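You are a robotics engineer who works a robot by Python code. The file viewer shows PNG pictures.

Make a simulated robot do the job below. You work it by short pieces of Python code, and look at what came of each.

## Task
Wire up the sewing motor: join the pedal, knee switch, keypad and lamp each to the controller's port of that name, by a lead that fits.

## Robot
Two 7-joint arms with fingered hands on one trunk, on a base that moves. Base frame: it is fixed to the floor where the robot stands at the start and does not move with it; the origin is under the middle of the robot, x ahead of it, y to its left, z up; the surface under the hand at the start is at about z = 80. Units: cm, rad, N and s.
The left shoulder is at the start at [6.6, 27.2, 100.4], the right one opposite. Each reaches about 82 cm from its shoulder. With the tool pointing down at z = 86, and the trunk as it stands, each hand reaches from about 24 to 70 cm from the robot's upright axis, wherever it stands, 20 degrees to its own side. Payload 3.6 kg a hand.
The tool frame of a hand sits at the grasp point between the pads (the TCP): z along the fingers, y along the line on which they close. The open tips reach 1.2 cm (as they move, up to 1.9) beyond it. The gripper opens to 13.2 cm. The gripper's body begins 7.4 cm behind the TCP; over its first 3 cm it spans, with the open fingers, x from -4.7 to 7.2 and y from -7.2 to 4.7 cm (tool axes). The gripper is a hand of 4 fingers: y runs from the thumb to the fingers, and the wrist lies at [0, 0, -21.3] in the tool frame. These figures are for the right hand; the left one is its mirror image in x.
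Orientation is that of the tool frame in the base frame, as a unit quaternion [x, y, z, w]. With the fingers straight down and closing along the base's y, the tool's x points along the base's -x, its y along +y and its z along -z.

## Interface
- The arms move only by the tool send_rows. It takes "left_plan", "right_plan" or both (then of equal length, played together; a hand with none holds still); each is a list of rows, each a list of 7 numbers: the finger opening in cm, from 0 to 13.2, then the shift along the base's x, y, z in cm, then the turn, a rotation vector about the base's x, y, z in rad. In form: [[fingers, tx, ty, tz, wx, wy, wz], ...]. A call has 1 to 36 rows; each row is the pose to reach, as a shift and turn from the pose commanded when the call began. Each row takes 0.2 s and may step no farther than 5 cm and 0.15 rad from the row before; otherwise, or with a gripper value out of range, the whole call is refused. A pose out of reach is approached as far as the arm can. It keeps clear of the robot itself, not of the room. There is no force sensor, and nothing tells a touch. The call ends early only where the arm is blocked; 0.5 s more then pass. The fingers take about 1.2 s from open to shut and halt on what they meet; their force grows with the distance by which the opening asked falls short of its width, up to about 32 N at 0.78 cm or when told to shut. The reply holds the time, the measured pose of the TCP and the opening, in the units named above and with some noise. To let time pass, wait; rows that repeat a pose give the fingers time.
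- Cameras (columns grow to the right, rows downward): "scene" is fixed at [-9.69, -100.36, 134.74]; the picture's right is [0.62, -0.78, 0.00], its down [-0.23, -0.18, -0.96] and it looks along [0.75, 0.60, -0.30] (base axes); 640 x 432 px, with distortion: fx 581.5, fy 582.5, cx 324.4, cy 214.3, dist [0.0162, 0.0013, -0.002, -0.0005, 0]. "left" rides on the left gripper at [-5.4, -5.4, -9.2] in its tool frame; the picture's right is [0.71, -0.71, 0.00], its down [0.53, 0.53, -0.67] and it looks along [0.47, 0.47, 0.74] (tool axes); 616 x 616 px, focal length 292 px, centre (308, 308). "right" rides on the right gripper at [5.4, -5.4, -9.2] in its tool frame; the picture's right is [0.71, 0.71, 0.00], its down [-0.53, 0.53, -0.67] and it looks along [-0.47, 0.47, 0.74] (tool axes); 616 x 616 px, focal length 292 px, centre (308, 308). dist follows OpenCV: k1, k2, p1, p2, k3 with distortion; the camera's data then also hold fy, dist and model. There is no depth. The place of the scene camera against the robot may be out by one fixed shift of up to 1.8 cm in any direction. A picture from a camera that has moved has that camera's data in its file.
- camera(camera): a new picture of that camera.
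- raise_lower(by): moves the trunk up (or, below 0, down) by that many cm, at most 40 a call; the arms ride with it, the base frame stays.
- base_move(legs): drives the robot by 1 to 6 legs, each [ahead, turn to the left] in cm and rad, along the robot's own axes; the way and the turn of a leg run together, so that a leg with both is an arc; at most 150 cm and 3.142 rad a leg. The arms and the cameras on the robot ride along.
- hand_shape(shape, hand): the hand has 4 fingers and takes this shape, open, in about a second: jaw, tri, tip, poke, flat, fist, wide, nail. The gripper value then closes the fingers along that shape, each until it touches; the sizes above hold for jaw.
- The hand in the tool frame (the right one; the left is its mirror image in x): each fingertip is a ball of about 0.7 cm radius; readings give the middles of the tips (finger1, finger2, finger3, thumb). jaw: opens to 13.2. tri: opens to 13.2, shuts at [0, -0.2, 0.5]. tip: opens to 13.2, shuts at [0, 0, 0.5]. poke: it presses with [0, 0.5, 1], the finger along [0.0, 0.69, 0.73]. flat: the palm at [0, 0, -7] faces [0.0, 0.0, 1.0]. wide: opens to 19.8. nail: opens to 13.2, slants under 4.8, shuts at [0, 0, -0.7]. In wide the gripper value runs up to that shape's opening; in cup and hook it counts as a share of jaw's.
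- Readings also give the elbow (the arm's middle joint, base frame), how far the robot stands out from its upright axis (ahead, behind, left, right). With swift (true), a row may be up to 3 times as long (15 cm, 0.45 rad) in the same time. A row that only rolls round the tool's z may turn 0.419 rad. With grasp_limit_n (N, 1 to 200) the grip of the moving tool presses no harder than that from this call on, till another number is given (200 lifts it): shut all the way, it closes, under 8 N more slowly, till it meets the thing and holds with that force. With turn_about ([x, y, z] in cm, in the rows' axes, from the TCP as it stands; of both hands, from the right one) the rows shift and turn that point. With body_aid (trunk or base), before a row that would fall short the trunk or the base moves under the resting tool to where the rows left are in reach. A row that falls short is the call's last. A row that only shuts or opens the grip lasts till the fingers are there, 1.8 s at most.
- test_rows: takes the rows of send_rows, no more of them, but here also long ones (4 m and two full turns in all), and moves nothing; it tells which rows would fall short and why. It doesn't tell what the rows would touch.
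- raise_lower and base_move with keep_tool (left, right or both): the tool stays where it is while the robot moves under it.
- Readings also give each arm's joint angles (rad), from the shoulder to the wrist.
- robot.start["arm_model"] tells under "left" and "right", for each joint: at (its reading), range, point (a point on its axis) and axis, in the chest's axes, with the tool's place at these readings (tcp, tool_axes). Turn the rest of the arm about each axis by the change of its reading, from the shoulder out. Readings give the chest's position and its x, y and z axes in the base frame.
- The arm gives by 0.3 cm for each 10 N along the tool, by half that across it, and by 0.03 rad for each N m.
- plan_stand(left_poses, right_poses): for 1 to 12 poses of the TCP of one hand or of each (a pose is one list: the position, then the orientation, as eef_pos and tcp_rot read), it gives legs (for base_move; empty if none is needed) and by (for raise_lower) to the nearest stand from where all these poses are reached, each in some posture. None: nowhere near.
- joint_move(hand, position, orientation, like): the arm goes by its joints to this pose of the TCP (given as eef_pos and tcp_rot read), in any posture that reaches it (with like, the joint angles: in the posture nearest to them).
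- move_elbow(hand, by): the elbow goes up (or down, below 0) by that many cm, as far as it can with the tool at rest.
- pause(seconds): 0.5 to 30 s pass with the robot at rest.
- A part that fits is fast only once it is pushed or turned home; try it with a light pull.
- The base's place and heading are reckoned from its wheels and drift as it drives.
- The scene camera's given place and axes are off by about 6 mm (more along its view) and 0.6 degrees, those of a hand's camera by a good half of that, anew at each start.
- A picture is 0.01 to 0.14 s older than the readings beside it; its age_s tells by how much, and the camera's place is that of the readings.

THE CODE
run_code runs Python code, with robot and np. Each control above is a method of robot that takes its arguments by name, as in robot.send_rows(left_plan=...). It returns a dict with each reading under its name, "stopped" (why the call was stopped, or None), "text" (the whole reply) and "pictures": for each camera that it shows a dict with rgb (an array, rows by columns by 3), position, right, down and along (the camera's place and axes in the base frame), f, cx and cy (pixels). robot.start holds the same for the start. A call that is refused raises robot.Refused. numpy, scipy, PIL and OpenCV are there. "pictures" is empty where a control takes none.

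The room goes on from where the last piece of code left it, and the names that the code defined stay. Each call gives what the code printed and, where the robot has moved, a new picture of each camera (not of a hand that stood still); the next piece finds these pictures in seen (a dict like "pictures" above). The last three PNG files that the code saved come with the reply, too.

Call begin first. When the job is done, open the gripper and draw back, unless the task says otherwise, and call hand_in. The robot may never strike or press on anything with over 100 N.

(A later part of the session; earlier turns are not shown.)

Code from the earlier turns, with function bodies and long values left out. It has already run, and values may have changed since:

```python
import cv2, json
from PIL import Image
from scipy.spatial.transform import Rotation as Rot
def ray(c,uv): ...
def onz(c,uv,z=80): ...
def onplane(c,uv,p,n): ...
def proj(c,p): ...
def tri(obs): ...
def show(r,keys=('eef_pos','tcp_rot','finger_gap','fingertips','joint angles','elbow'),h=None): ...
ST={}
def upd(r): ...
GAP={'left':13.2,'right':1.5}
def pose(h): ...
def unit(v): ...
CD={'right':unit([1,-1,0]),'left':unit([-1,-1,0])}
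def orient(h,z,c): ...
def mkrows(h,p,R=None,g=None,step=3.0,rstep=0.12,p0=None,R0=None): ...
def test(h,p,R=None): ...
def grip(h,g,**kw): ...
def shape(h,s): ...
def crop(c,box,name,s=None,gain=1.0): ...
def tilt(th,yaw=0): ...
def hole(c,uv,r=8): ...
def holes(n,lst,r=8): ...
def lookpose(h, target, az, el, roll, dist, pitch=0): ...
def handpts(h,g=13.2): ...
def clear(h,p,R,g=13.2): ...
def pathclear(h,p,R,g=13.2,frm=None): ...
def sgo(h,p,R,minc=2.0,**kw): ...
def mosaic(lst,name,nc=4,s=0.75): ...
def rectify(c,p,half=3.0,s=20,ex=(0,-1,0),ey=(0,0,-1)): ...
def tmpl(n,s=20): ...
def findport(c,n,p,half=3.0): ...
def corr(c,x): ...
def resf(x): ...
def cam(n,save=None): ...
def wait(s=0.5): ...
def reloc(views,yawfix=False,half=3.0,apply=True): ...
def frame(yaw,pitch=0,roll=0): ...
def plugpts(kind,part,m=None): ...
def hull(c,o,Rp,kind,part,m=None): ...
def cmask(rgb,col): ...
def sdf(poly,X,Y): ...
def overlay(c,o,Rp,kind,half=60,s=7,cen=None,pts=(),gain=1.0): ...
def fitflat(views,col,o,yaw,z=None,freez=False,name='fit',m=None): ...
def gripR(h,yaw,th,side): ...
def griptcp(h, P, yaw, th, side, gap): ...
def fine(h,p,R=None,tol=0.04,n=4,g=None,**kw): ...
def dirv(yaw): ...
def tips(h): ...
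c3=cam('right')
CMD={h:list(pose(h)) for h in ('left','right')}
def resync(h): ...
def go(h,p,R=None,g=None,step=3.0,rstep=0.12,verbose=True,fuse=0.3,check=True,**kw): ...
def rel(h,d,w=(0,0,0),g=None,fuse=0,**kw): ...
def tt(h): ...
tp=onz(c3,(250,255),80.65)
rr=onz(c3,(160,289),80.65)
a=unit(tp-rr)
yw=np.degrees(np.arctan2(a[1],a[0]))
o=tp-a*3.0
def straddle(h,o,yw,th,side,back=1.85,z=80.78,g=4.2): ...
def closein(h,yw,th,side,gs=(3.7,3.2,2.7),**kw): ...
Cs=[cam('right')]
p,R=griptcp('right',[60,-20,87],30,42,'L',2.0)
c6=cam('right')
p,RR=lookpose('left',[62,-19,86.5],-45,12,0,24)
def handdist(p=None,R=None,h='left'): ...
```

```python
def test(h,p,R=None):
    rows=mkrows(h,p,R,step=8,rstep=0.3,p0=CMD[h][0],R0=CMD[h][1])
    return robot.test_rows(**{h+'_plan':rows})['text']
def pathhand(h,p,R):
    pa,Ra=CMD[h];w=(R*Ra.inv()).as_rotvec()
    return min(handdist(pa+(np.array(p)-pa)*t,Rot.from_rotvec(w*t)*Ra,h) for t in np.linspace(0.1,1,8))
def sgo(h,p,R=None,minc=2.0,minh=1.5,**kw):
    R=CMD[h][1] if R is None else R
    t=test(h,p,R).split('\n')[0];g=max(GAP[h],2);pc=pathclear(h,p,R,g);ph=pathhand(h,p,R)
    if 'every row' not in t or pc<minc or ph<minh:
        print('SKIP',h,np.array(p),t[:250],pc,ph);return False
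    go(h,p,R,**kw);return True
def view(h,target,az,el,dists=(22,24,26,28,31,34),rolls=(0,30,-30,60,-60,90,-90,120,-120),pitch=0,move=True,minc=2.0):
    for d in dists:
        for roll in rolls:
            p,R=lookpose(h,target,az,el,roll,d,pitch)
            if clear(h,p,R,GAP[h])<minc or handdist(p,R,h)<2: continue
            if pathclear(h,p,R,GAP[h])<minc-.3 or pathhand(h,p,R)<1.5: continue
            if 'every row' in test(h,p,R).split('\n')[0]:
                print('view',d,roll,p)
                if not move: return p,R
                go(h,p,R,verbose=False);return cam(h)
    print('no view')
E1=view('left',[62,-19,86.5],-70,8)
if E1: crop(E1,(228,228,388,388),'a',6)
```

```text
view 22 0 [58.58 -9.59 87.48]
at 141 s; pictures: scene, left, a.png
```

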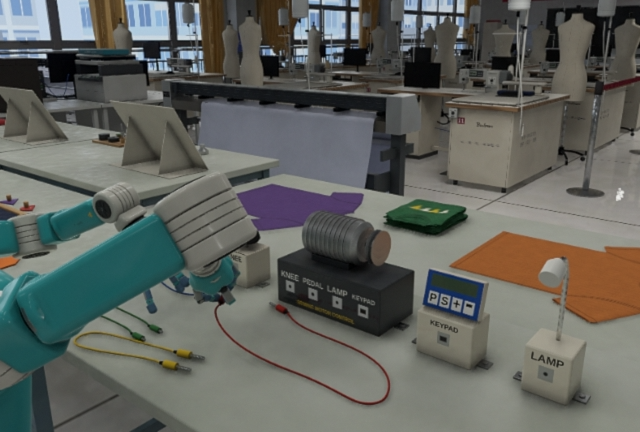

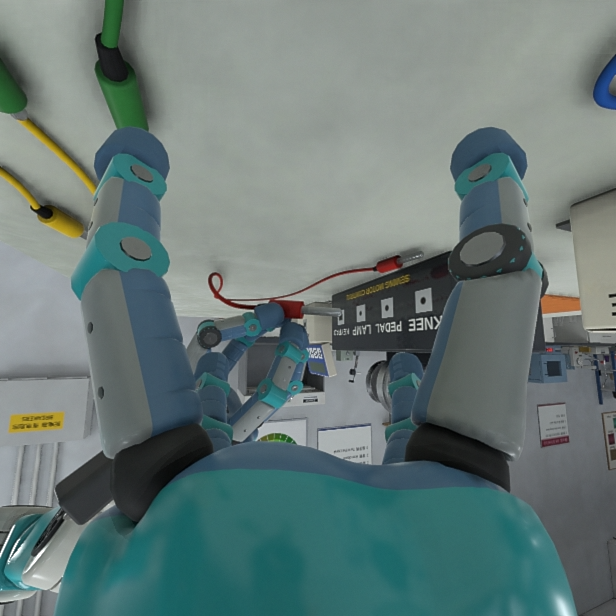

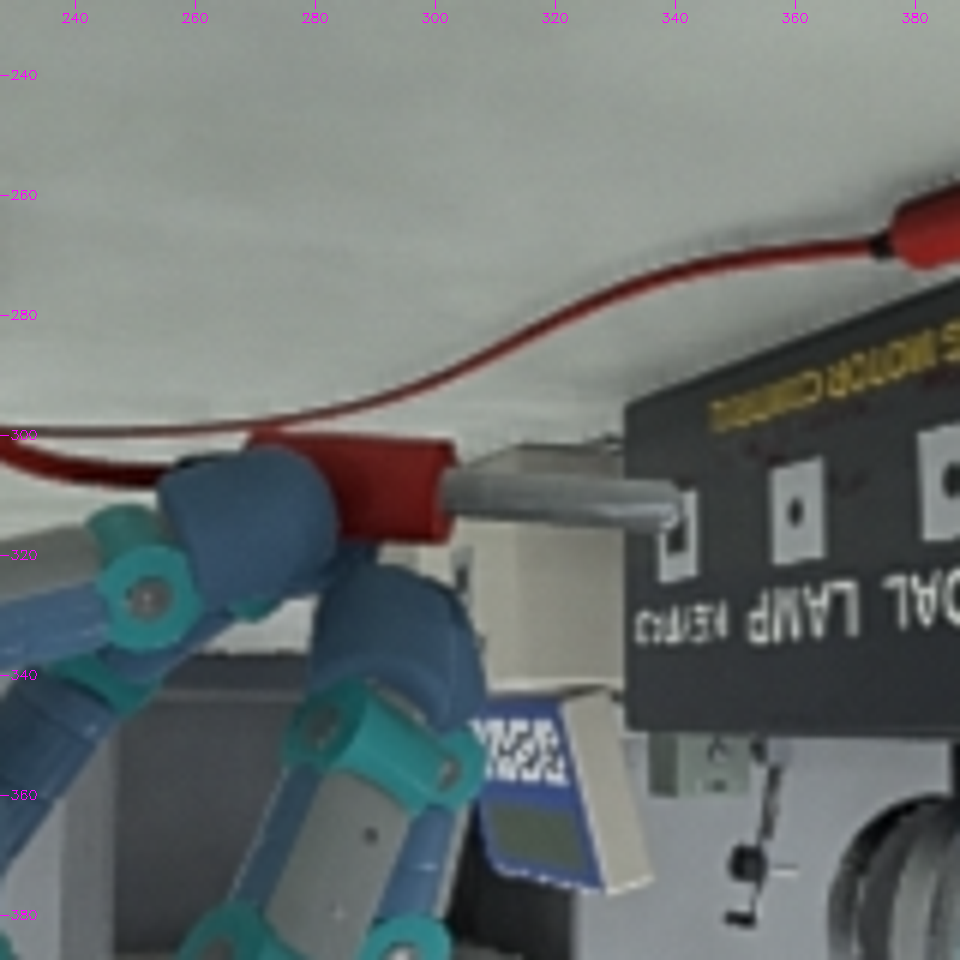

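```python
rel('left',[0,8,10])
sgo('left',[55,35,102],orient('left',tilt(25,-20),[0,1,0]))
p,R=griptcp('right',[57.5,6,86],65,42,'L',1.6)
ok=sgo('right',p,R,minc=1,step=2,rstep=.08)
print(tt('right'),tips('right').ravel())
```

```text
left at [58.75 -1.38 97.59] err [0.07 0.21 0.11] rot err 0.003 gap 13.18 j [ 1.56  0.62 -0.65  1.74 -1.66  1.47  2.54]
left at [ 55.14  35.16 102.15] err [0.14 0.16 0.15] rot err 0.005 gap 13.18 j [ 1.37  1.53 -0.45  1.93 -1.35  1.76  1.58]
right at [57.72  6.54 87.01] err [ 0.04  0.15 -0.05] rot err 0.004 gap 2.08 j [ 2.21  0.7  -1.86  1.85  1.67 -0.4   1.33]
[ 0.85 -0.03  0.04 -0.01  0.82  0.06 -1.47  0.    0.42  0.13 -1.43  0.38] [57.35  7.22 87.37 58.45  6.71 87.35 58.45  5.65 86.   56.54  6.62 86.12]
at 149 s; pictures: scene, right, left
```

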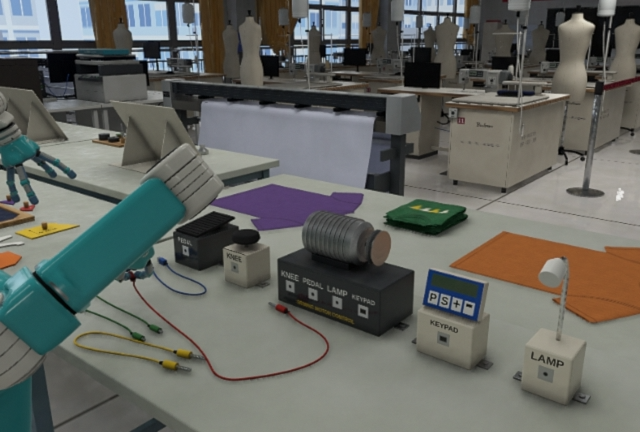

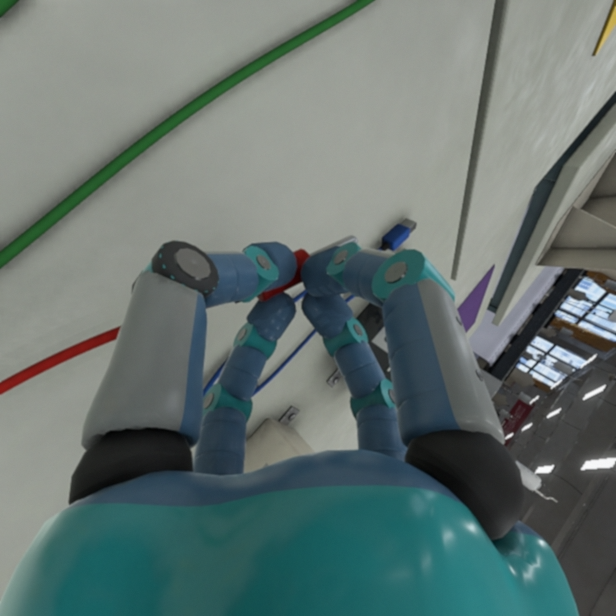

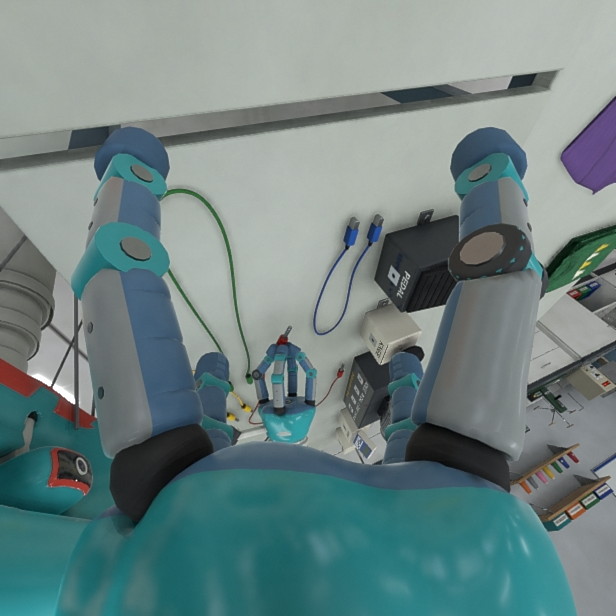

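```python
p,R=griptcp('right',[58.5,11,84],65,42,'L',1.6)
sgo('right',p,R,minc=1,step=2)
p,R=griptcp('right',[58.5,11,81.2],65,42,'L',1.6)
go('right',p,R,step=1)
def release(h,yw,th,side,gs=(2.6,3.4,4.2),comp=True):
    _,zv,fv,lv=gripR(h,yw,th,side);g0=1.8
    for g in gs:
        rel(h,fv*(g-g0)/2/np.sqrt(2)*(1 if comp else 0),g=g,verbose=False);wait(.5);g0=g
    print(tt(h))
release('right',65,42,'L')
rel('right',[0,0,6],step=1.5)
c=cam('right')
print(fitflat([c],'red',[59.3,12.7],65))
```

```text
right at [58.65 11.37 84.91] err [-0.03 -0.02 -0.15] rot err 0.004 gap 2.08 j [ 2.2   0.54 -1.85  1.7   1.66 -0.39  1.36]
right at [58.83 11.47 82.32] err [0.15 0.08 0.06] rot err 0.004 gap 2.08 j [ 2.17  0.5  -1.9   1.7   1.54 -0.34  1.47]
[ 2.78 -0.03  0.48  0.05  2.73  0.52 -2.7   0.    0.53  0.05 -2.83  0.66]
right at [58.97 11.88 88.95] err [-0.02 -0.1   0.11] rot err 0.004 gap 4.1 j [ 2.21  0.56 -1.76  1.66  1.79 -0.5   1.24]
red front centre [58.82 12.94 80.65] yaw 70.0
(array([58.82, 12.94, 80.65]), np.float64(69.9893521395987))
at 156 s; pictures: scene, right, fit.png
```

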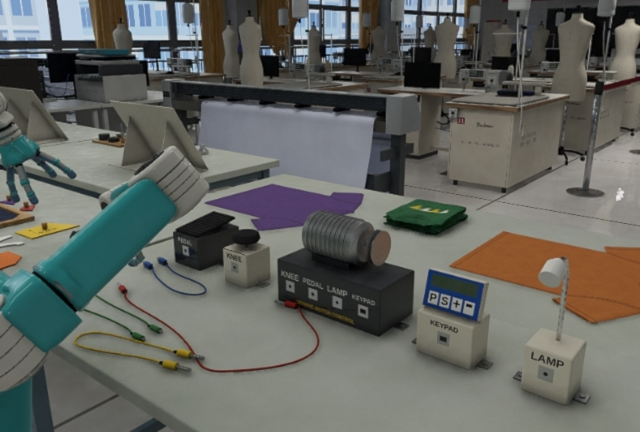

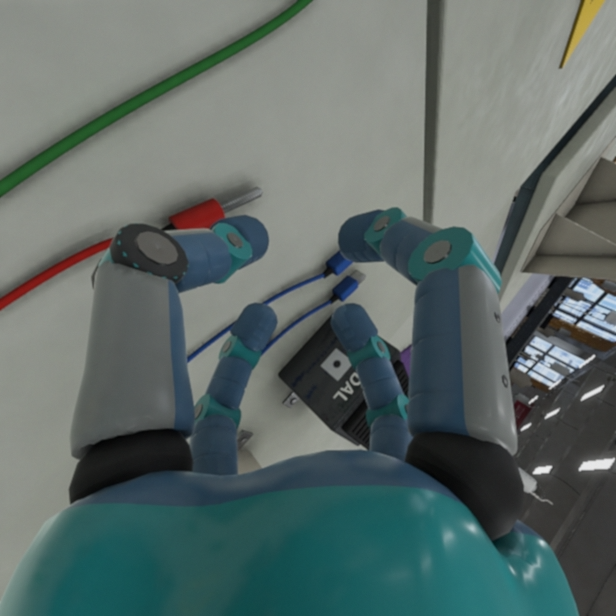

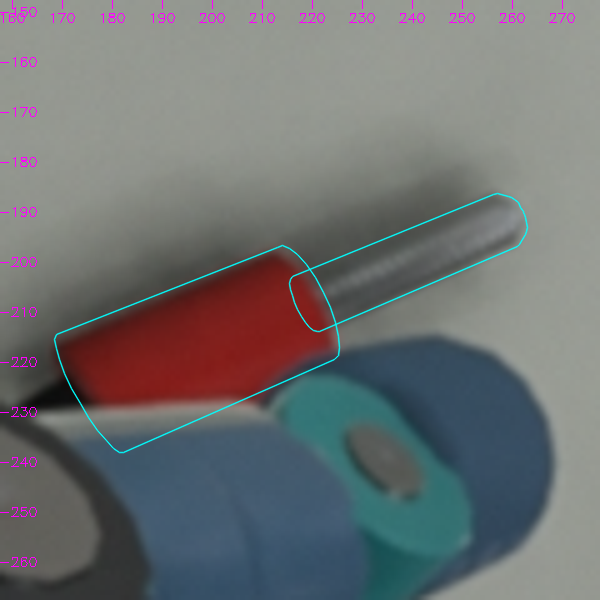

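```python
rel('right',[-3,-8,8])
grip('right',13.2)
T1=view('right',[66,-32,80],0,60,dists=(32,35),rolls=(0,30,-30))
def topmap(c,name='a',cen=(58,-30),half=30,s=16,z=80.3,gain=1.2):
    I=rectify(c,[cen[0],cen[1],z],half=half,s=s,ex=(0,-1,0),ey=(-1,0,0))
    I=np.ascontiguousarray(np.clip(I*float(gain),0,255).astype(np.uint8))
    st=5 if half>12 else 1
    for X in range(int(np.ceil((cen[0]-half)/st))*st,int(cen[0]+half)+1,st):
        v=int((cen[0]-X+half)*s);cv2.line(I,(0,v),(10,v),(255,0,255),1);cv2.putText(I,str(X),(12,v+4),0,.45,(255,0,255),1)
        for Y in range(int(np.ceil((cen[1]-half)/st))*st,int(cen[1]+half)+1,st):
            u=int((cen[1]-Y+half)*s);cv2.circle(I,(u,v),1,(255,0,255),-1)
    for Y in range(int(np.ceil((cen[1]-half)/st))*st,int(cen[1]+half)+1,st):
        u=int((cen[1]-Y+half)*s);cv2.putText(I,str(Y),(u-12,14),0,.45,(255,0,255),1)
    if name: Image.fromarray(I).save(name+'.png')
    return I
topmap(T1,cen=(60,-32),half=22,s=20);
```

```text
right at [55.78  3.9  97.05] err [-0.21 -0.08  0.21] rot err 0.004 gap 4.1 j [ 2.27  0.88 -1.66  1.89  1.93 -0.64  1.13]
right gap 13.08 tips [[7.32, -0.07, 0.45], [-0.09, 7.31, 0.55], [-7.29, 0.03, 0.49], [0.03, -7.38, 0.52]] None
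view 32 0 [ 55.61 -32.    97.15]
at 161 s; pictures: scene, right, a.png
```

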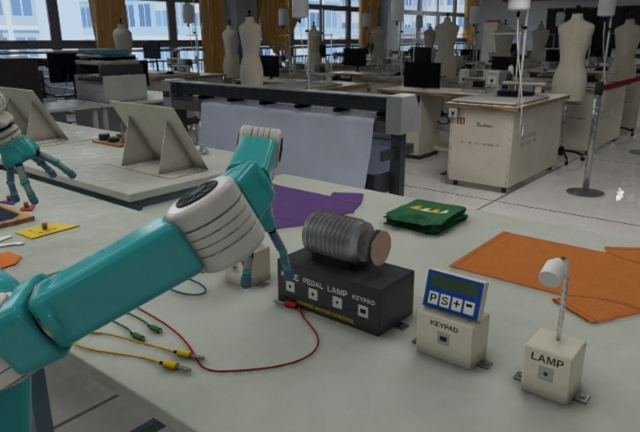

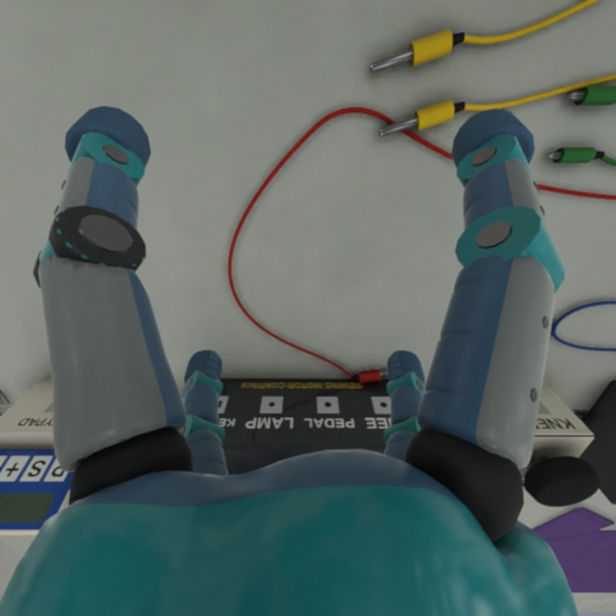

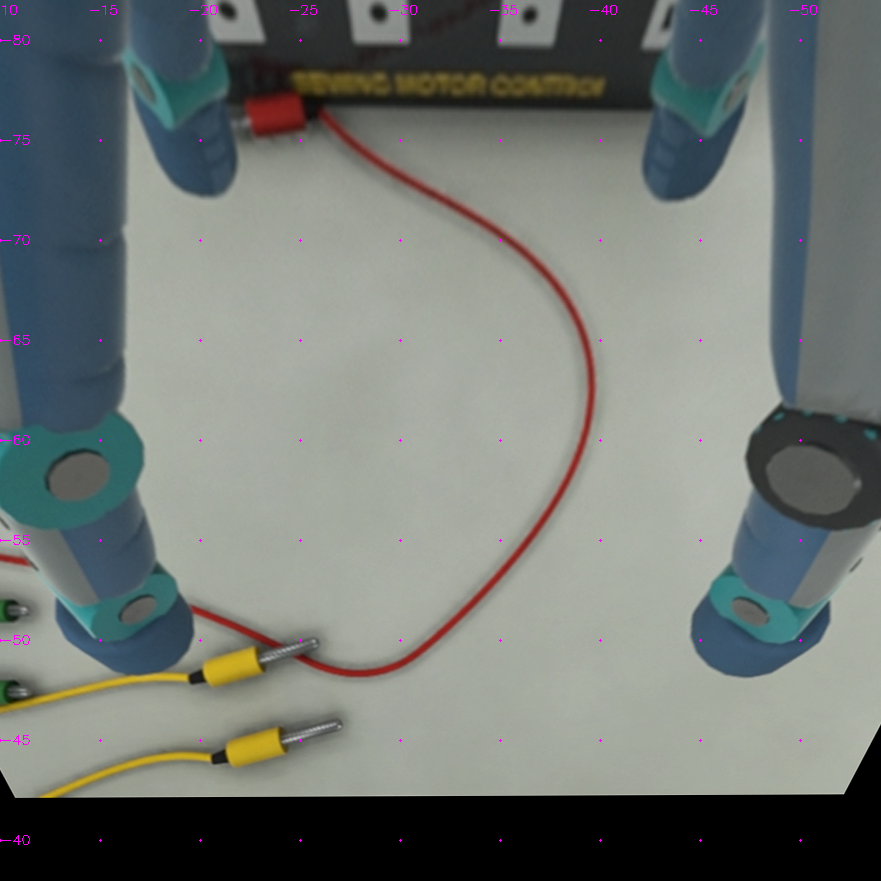

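```python
def cordpt(c,col,p,rad=1.5,z=80.2):
    I=rectify(c,[p[0],p[1],z],half=rad*1.5,s=20,ex=(1,0,0),ey=(0,1,0));M=cmask(I,col)
    t=np.arange(-rad*1.5*20,rad*1.5*20+1)/20;X,Y=np.meshgrid(t,t)
    w=np.where((M>0.35)&(np.hypot(X,Y)<rad*1.45),M,0)
    m=np.array([(w*X).sum(),(w*Y).sum()])/w.sum()
    C=np.cov(np.array([X.ravel(),Y.ravel()]),aweights=w.ravel());d=np.linalg.eigh(C)[1][:,1]
    return np.array([p[0]+m[0],p[1]+m[1],z]),np.degrees(np.arctan2(d[1],d[0]))
cp,cy=cordpt(T1,'red',[68.8,-36.6]);print(cp,cy)
cy=cy%180
R=orient('right',[0,0,-1],dirv(cy-180));print(R.apply(CD['right']))
grip('right',4.0)
sgo('right',[cp[0],cp[1],88],R,minc=1)
c=cam('right');cp,cy2=cordpt(c,'red',cp);print(cp,cy2)
go('right',[cp[0],cp[1],84],R);go('right',[cp[0],cp[1],82.2],R)
go('right',[cp[0],cp[1],81.25],R,fuse=0);Cs=[cam('right')]
grip('right',2.5);grip('right',0);wait(.5);print(tt('right'),tips('right').ravel());Cs.append(cam('right'))
rel('right',[-1.5,-1.5,1.0],step=.7);Cs.append(cam('right'))
mosaic([crop(c,(190,190,400,360),None,3) for c in Cs],'a',3,1)
```

```text
[ 68.87 -36.78  80.2 ] 45.60774859705059
[-0.7  -0.71  0.  ]
right gap 3.76 tips [[2.31, -0.05, 0.45], [0.04, 2.16, 0.36], [-2.05, -0.01, 0.4], [-0.09, -2.46, 0.46]] None
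right at [ 69.01 -36.6   87.96] err [ 0.14  0.18 -0.04] rot err 0.008 gap 4.0 j [ 1.86  1.11 -1.58  1.13  1.9  -1.59 -1.2 ]
[ 68.87 -36.8   80.2 ] 46.034313976248846
right at [ 68.83 -36.93  84.03] err [-0.04 -0.13  0.03] rot err 0.004 gap 4.0 j [ 1.8   1.11 -1.61  1.19  1.89 -1.5  -1.18]
right at [ 68.87 -36.8   82.23] err [ 0.   -0.    0.03] rot err 0.004 gap 4.0 j [ 1.76  1.11 -1.61  1.2   1.88 -1.47 -1.17]
right at [ 68.75 -36.84  81.33] err [-0.12 -0.04  0.08] rot err 0.004 gap 4.0 j [ 1.75  1.11 -1.61  1.21  1.87 -1.45 -1.16]
right gap 2.4 tips [[1.8, 0.0, 0.5], [0.05, 1.92, 0.48], [-1.89, 0.02, 0.53], [0.02, -1.89, 0.6]] None
right gap 0.0 tips [[0.52, -0.03, 0.99], [0.02, 0.53, 1.05], [-0.67, 0.1, 1.0], [-0.07, -0.58, 0.83]] None
[ 0.41 -0.01  0.86  0.02  0.38  0.92 -0.4  -0.01  0.95  0.14 -0.45  0.71] [ 68.37 -36.71  80.92  68.76 -36.32  80.86  69.18 -36.7   80.83  68.65 -37.15  81.07]
right at [ 67.27 -38.36  82.16] err [-0.1  -0.06 -0.09] rot err 0.003 gap 0.0 j [ 1.75  1.18 -1.6   1.28  1.87 -1.46 -1.16]
at 172 s; pictures: scene, right, a.png
```

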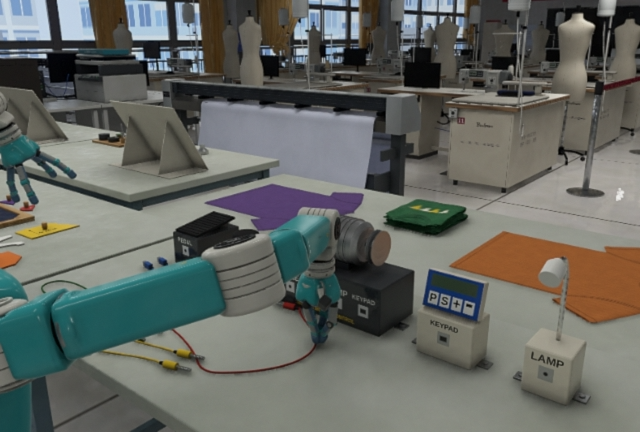

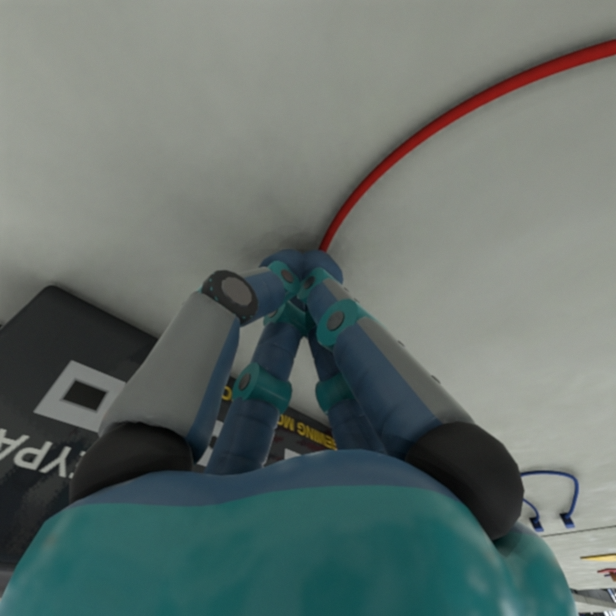

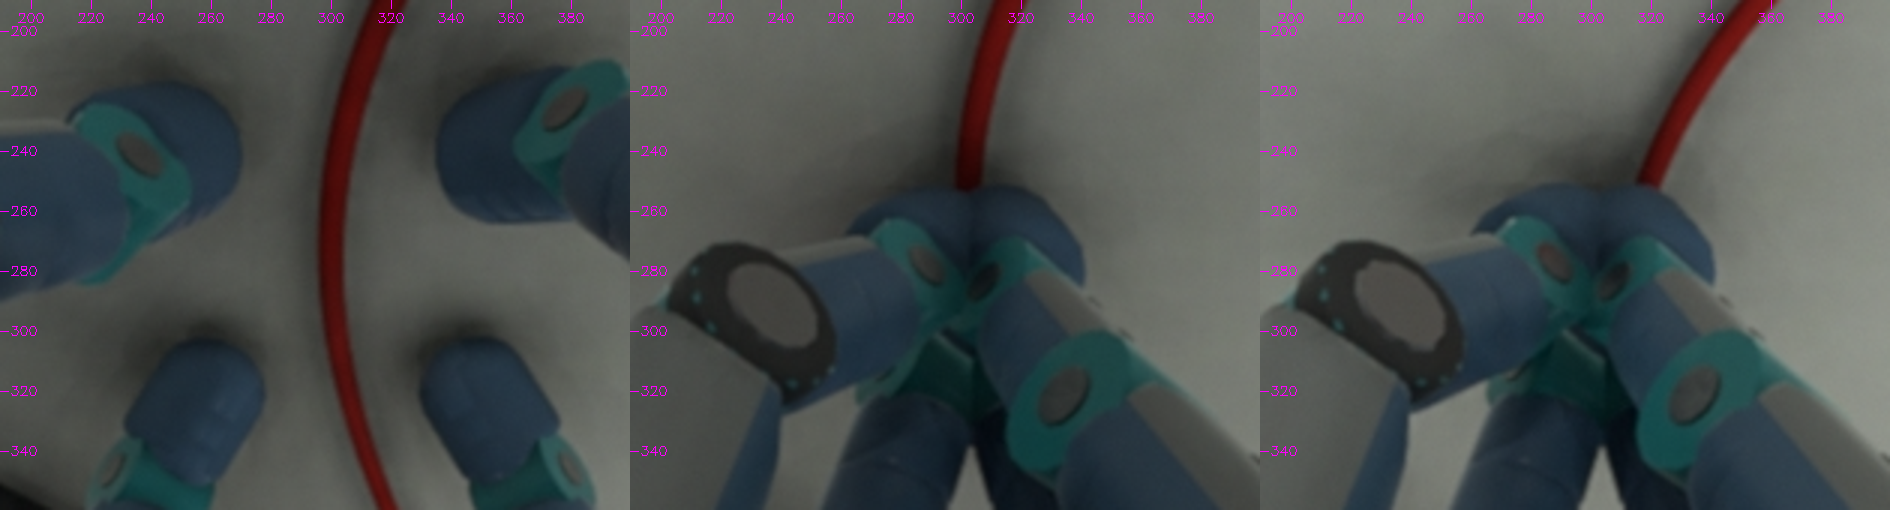

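```python
rel('right',[0,0,1.5]);grip('right',4.0)
c=cam('right');cp,cy2=cordpt(c,'red',[69.5,-36]);print(cp,cy2)
grip('right',2.5);grip('right',1.2);grip('right',0.6);wait(.5);print(tt('right'))
go('right',[cp[0],cp[1],82.5]);go('right',[cp[0],cp[1],81.35],fuse=0,step=.6)
print(tt('right'),tips('right').ravel())
rel('right',[-4,-3,0],step=.7)
print(tt('right'),tips('right').ravel())
c=cam('scene');crop(c,(230,270,390,390),'a',6)
```

```text
right at [ 67.36 -38.35  83.61] err [-0.01 -0.05 -0.14] rot err 0.003 gap 0.0 j [ 1.77  1.19 -1.59  1.27  1.87 -1.5  -1.16]
right gap 3.92 tips [[2.61, -0.07, 0.54], [-0.01, 2.62, 0.47], [-2.61, -0.08, 0.52], [-0.03, -2.66, 0.5]] None
[ 69.26 -35.79  80.2 ] 48.01218438583689
right gap 2.34 tips [[1.19, 0.0, 0.37], [-0.06, 1.36, 0.3], [-1.15, 0.01, 0.28], [-0.02, -1.46, 0.36]] None
right gap 1.26 tips [[0.79, -0.03, 0.4], [0.0, 0.96, 0.29], [-0.75, -0.02, 0.25], [-0.06, -1.08, 0.36]] None
right gap 1.05 tips [[0.51, -0.02, 0.19], [0.01, 0.58, 0.24], [-0.7, -0.02, 0.22], [0.01, -0.66, 0.26]] None
[ 0.51 -0.02  0.19  0.01  0.58  0.24 -0.7  -0.02  0.22  0.01 -0.66  0.26]
right at [ 69.34 -35.79  82.58] err [0.08 0.   0.08] rot err 0.006 gap 1.05 j [ 1.76  1.09 -1.58  1.18  1.87 -1.49 -1.15]
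right at [ 69.19 -35.67  81.43] err [-0.07  0.12  0.08] rot err 0.006 gap 1.04 j [ 1.76  1.09 -1.6   1.21  1.87 -1.46 -1.14]
[ 0.51 -0.02  0.19  0.01  0.58  0.24 -0.53 -0.1   0.16  0.01 -0.66  0.26] [ 68.68 -35.7   81.24  69.17 -35.09  81.19  69.72 -35.76  81.27  69.19 -36.33  81.17]
right at [ 65.11 -38.83  81.41] err [-0.15 -0.04  0.06] rot err 0.006 gap 1.04 j [ 1.78  1.26 -1.66  1.42  1.88 -1.41 -1.11]
[ 0.51 -0.02  0.19  0.01  0.58  0.24 -0.53 -0.1   0.16  0.01 -0.66  0.26] [ 64.6  -38.86  81.22  65.09 -38.25  81.17  65.64 -38.92  81.25  65.11 -39.49  81.15]
at 189 s; pictures: scene, right, a.png
```

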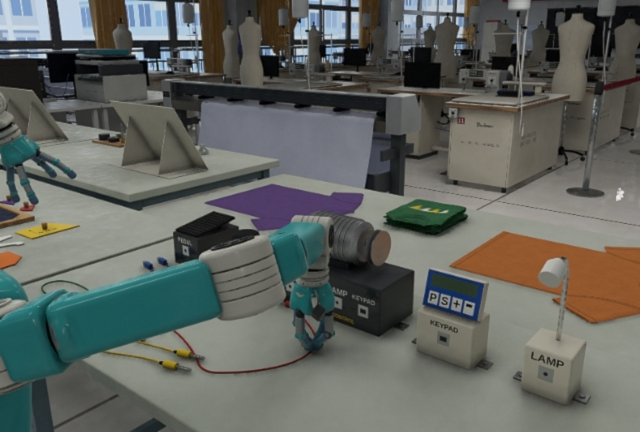

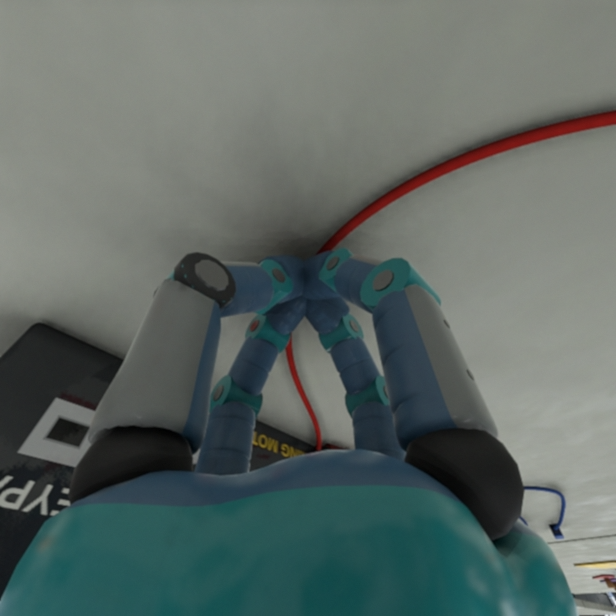

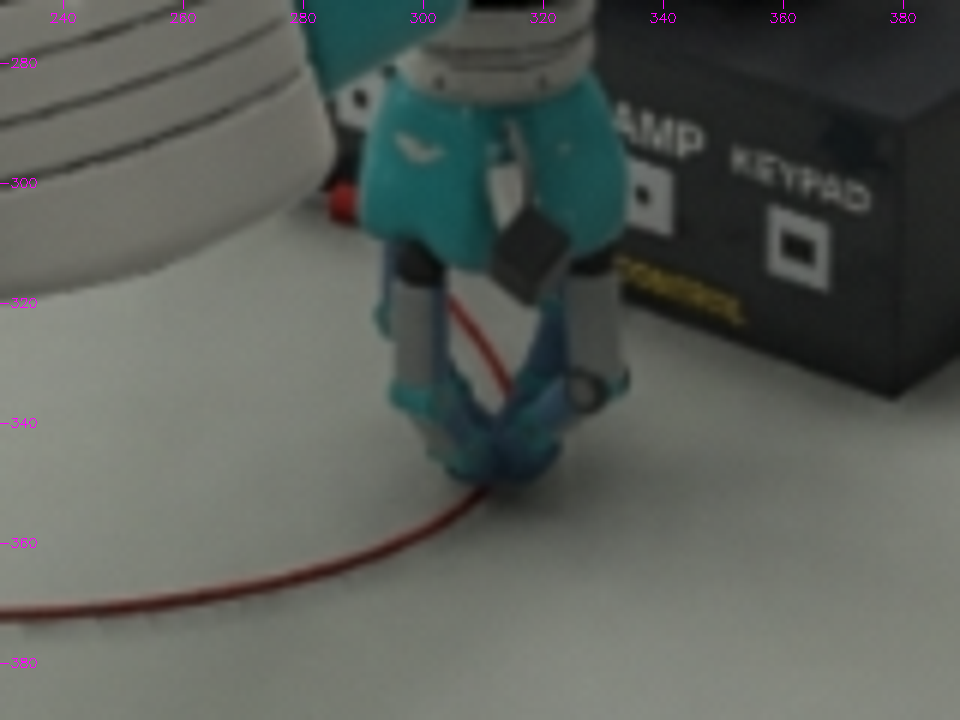

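```python
rel('right',[0,0,1.0]);c=cam('right')
print(cordpt(c,'red',[70.5,-34.3],rad=1.0))
go('right',[cp[0],cp[1],82.2]);go('right',[cp[0],cp[1],81.0],fuse=0,step=.6)
print(tt('right'),tips('right').ravel())
rel('right',[-4,-3,0],step=.7)
print(tt('right'),tips('right').ravel())
c=cam('scene');crop(c,(230,270,390,390),'a',6)
```

```text
right at [ 65.22 -38.95  82.18] err [-0.04 -0.16 -0.17] rot err 0.006 gap 1.04 j [ 1.79  1.26 -1.66  1.41  1.88 -1.43 -1.12]
(array([ 70.42, -34.24,  80.2 ]), np.float64(54.41092638853547))
right at [ 69.26 -35.76  82.33] err [0.   0.03 0.13] rot err 0.004 gap 1.04 j [ 1.79  1.09 -1.63  1.2   1.89 -1.46 -1.15]
right at [ 69.23 -35.81  81.23] err [-0.03 -0.02  0.23] rot err 0.009 gap 1.05 j [ 1.77  1.09 -1.63  1.21  1.88 -1.44 -1.14]
[ 0.51 -0.02  0.19  0.01  0.58  0.24 -0.53 -0.1   0.16  0.01 -0.66  0.26] [ 68.72 -35.84  81.04  69.21 -35.23  80.99  69.76 -35.9   81.07  69.23 -36.47  80.97]
right at [ 65.09 -38.82  81.21] err [-0.17 -0.03  0.21] rot err 0.005 gap 1.05 j [ 1.75  1.26 -1.62  1.42  1.85 -1.42 -1.11]
[ 0.51 -0.02  0.19  0.01  0.58  0.24 -0.53 -0.1   0.16  0.01 -0.66  0.26] [ 64.58 -38.85  81.02  65.07 -38.24  80.97  65.62 -38.91  81.05  65.09 -39.48  80.95]
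at 193 s; pictures: scene, a.png
```

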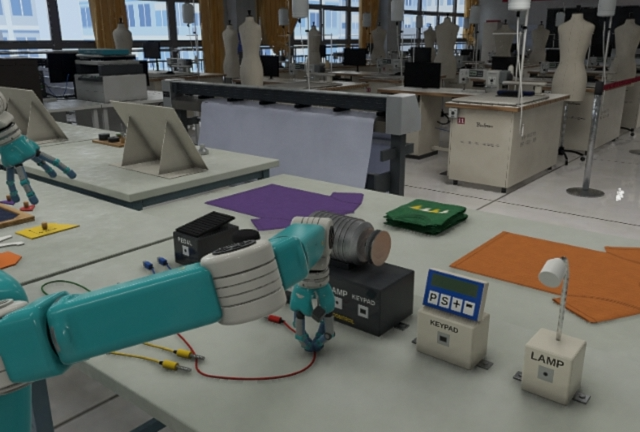

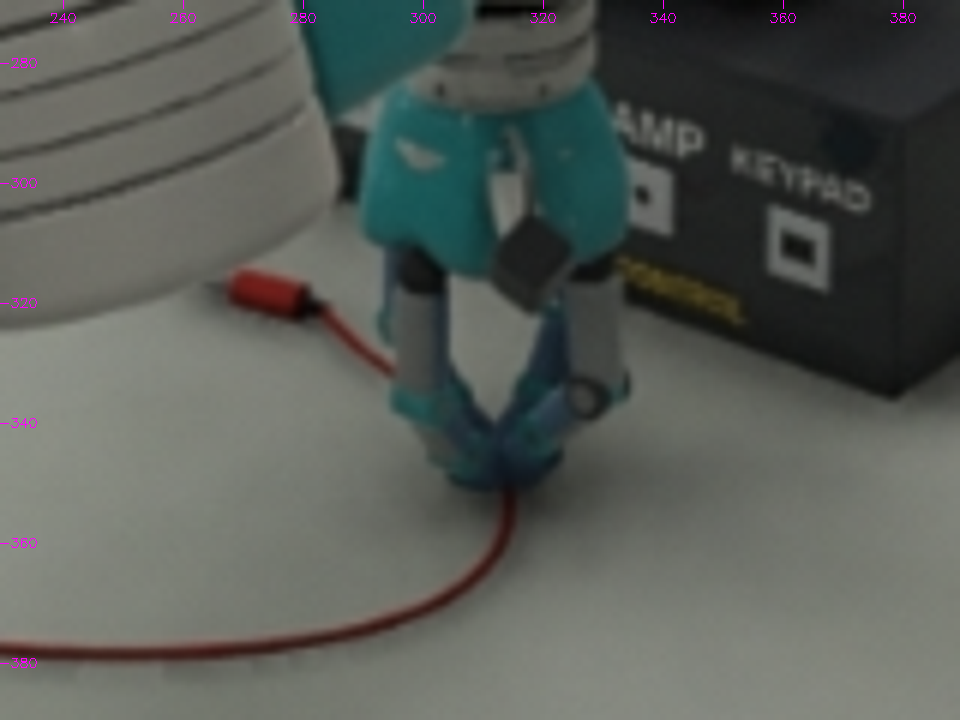

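```python
rel('right',[-5,-4,0],step=1.2)
rel('right',[-4,-6,0],[0,0,0.2],step=1.2)
rel('right',[-2,-8,0],[0,0,0.2],step=1.2)
c=cam('scene');crop(c,(100,250,450,430),'a',4)
```

```text
right at [ 60.22 -42.68  81.21] err [-0.04  0.11  0.21] rot err 0.007 gap 1.05 j [ 1.78  1.46 -1.67  1.62  1.86 -1.39 -1.12]
right at [ 56.16 -48.52  81.17] err [-0.1   0.27  0.17] rot err 0.009 gap 1.05 j [ 1.73  1.65 -1.66  1.68  1.85 -1.39 -1.44]
right at [ 54.13 -56.57  81.12] err [-0.13  0.22  0.12] rot err 0.011 gap 1.04 j [ 1.64  1.74 -1.64  1.54  1.87 -1.39 -1.88]
at 199 s; pictures: scene, right, a.png
```

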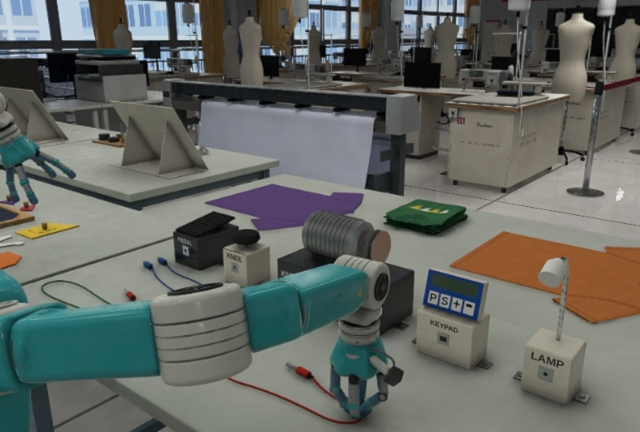

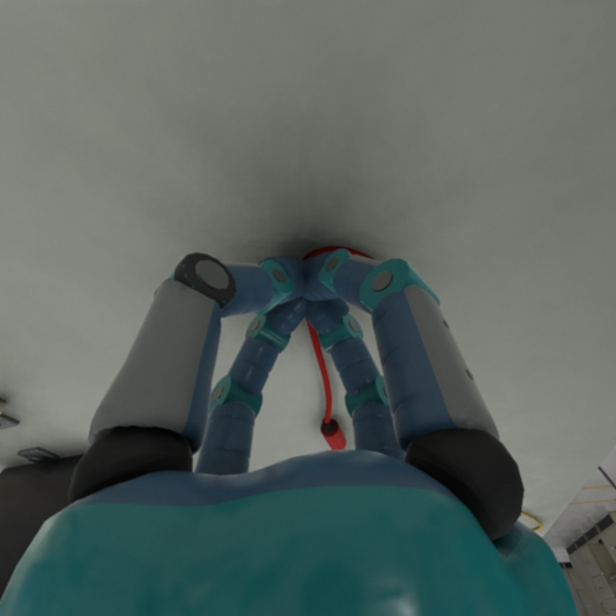

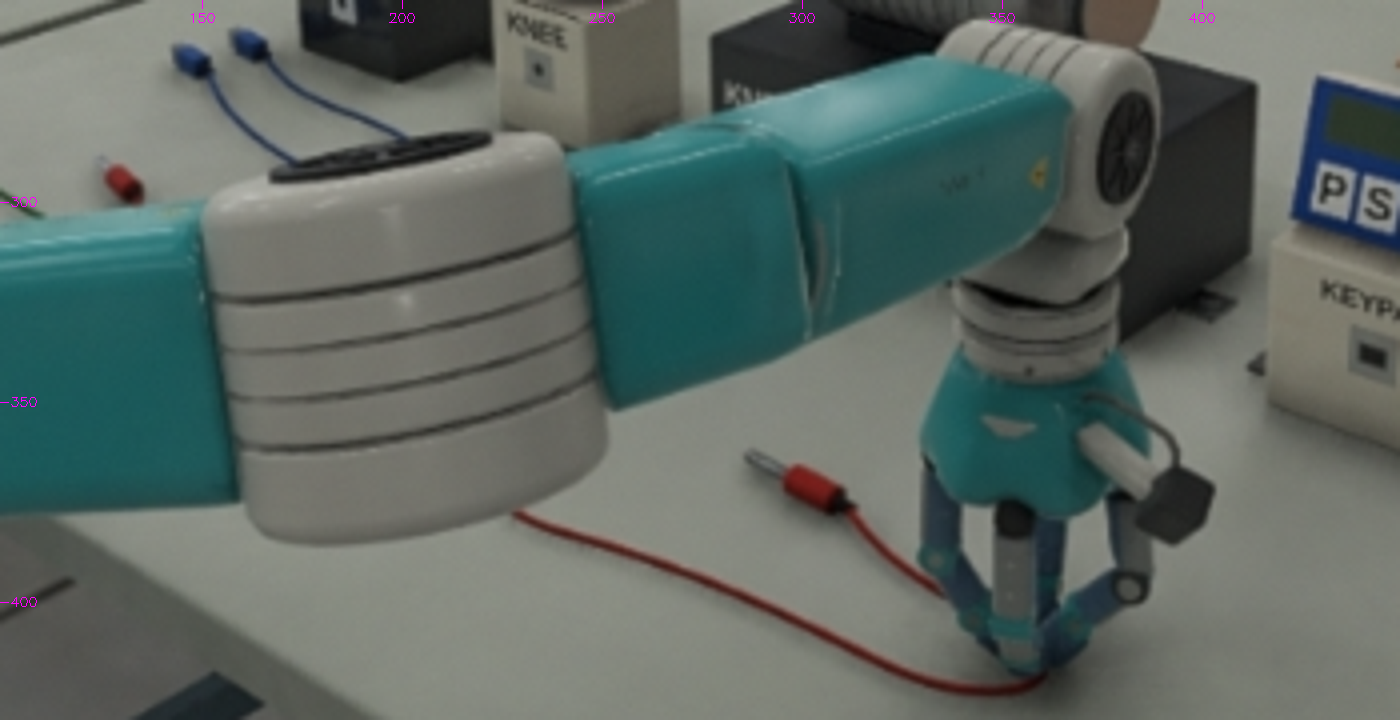

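```python
rel('right',[0,0,1.0],step=.4);rel('right',[0,0,10])
grip('right',13.2)
T1=view('right',[62,-30,80],0,65,dists=(38,),rolls=(0,30,-30))
topmap(T1,cen=(58,-30),half=30,s=15);
T2=view('right',[68,-3,80],20,55,dists=(28,30),rolls=(0,30,-30))
topmap(T2,'b',cen=(62,0),half=22,s=20);
```

```text
right at [ 54.21 -56.89  81.96] err [-0.05 -0.1  -0.04] rot err 0.009 gap 0.72 j [ 1.65  1.74 -1.63  1.53  1.86 -1.41 -1.89]
right at [ 54.11 -56.77  91.94] err [-0.15  0.02 -0.06] rot err 0.008 gap 0.59 j [ 1.78  1.74 -1.49  1.43  1.86 -1.71 -1.9 ]
right gap 13.17 tips [[7.32, -0.04, 0.47], [-0.08, 7.3, 0.43], [-7.32, -0.01, 0.51], [0.01, -7.29, 0.5]] None
view 38 0 [ 50.6  -30.   103.43]
view 28 0 [59.02 -6.27 92.9 ]
at 208 s; pictures: scene, right, a.png, b.png
```

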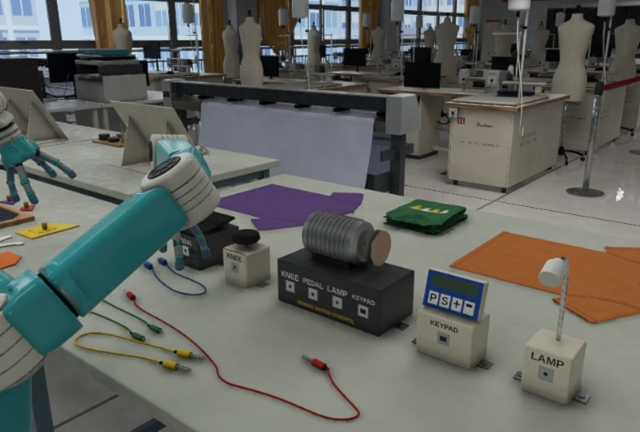

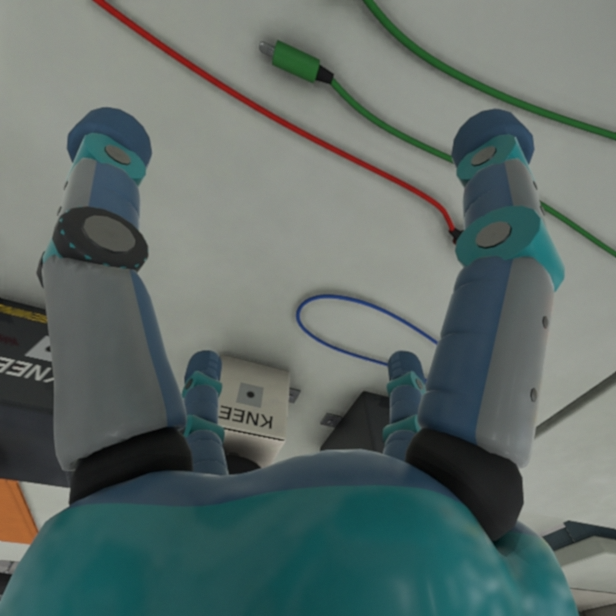

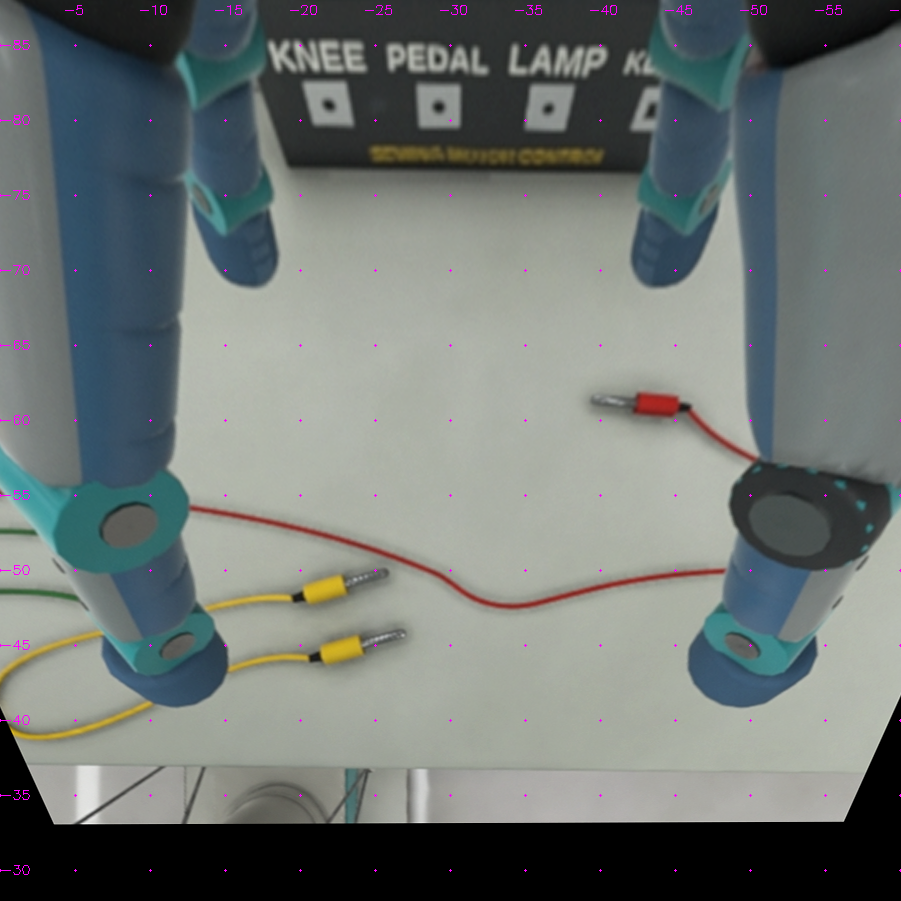

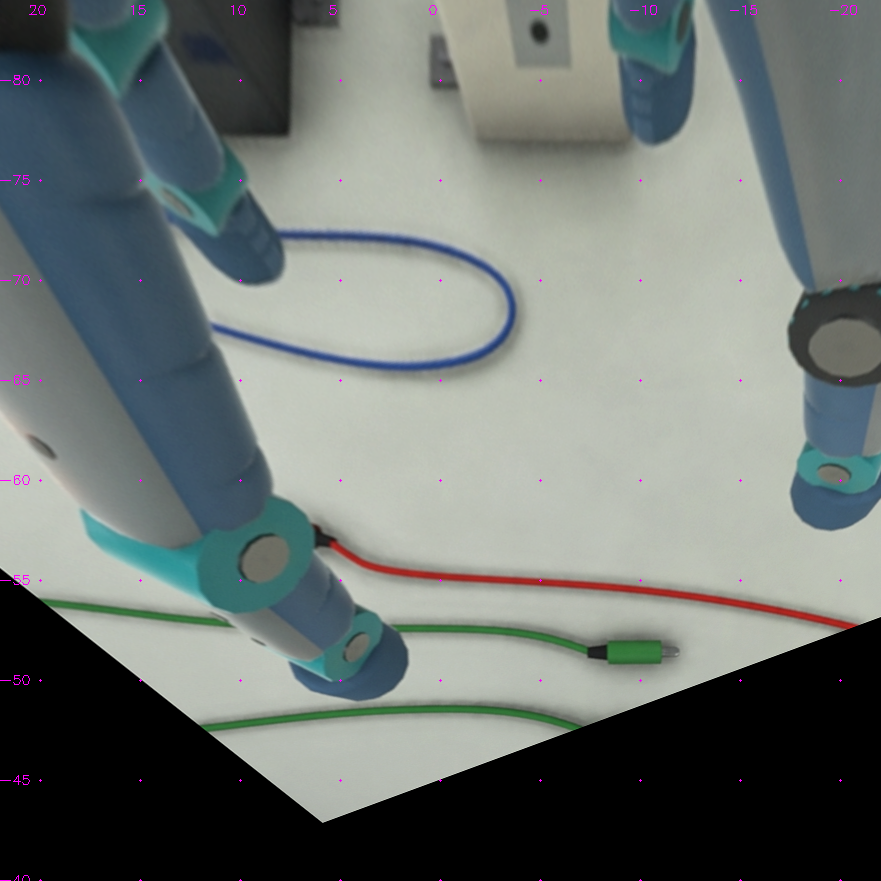

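```python
def cone(h):
    for g in (6,4,2.5,1.2,0.6):
        if g<GAP[h]: GAP[h]=g;upd(robot.send_rows(**{h+'_plan':[[g,0,0,0,0,0,0]]}))
    wait(.5);print(tt(h))
def presscord(h,cp,R,z=80.80):
    sgo(h,[cp[0],cp[1],86],R,minc=1)
    for zz in (83.5,82.3): go(h,[cp[0],cp[1],zz],R,verbose=False)
    tz=np.mean(np.array(ST[h+'_fingertips'])[:,2])
    go(h,[cp[0],cp[1],z+tz],R,fuse=0,step=.6);print(tips(h).ravel())
cp,cy=cordpt(T2,'blue',[68.5,-3.6],rad=.8);print(cp,cy)
R=orient('right',[0,0,-1],[-1,0,0])
cone('right')
sgo('right',[cp[0],cp[1],88],R,minc=1)
for q in ([67,-55,81],[63,-63,81],[59,-69,81],[57,-71,81]): print(test('right',q,R).split('\n')[0][:150])
presscord('right',cp,R)
rel('right',[-1,-10,0],step=1.2)
c=cam('scene');crop(c,(100,220,450,400),'a',4)
```

```text
[68.49 -3.45 80.2 ] 176.80028681103855
[ 1.04 -0.01  0.54  0.04  0.92  0.51 -0.96  0.02  0.52  0.   -1.04  0.52]
right at [68.51 -3.52 88.08] err [ 0.02 -0.07  0.08] rot err 0.005 gap 0.62 j [ 2.06  0.36 -1.65  0.79  2.07 -1.56  0.02]
every row is in reach
every row is in reach
every row is in reach
every row is in reach
right at [68.51 -3.47 85.98] err [ 0.02 -0.02 -0.02] rot err 0.007 gap 0.62 j [ 2.02  0.36 -1.68  0.83  2.07 -1.51  0.04]
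right at [68.45 -3.31 81.26] err [-0.04  0.14 -0.06] rot err 0.006 gap 0.57 j [ 1.95  0.36 -1.68  0.87  2.02 -1.43  0.05]
[67.7  -2.58 80.73 69.2  -2.55 80.77 69.14 -3.97 80.73 67.71 -4.05 80.74]
right at [ 67.52 -13.1   81.29] err [ 0.03  0.35 -0.03] rot err 0.008 gap 0.52 j [ 1.95  0.68 -1.73  1.22  2.01 -1.36  0.05]
at 223 s; pictures: scene, right, a.png
```

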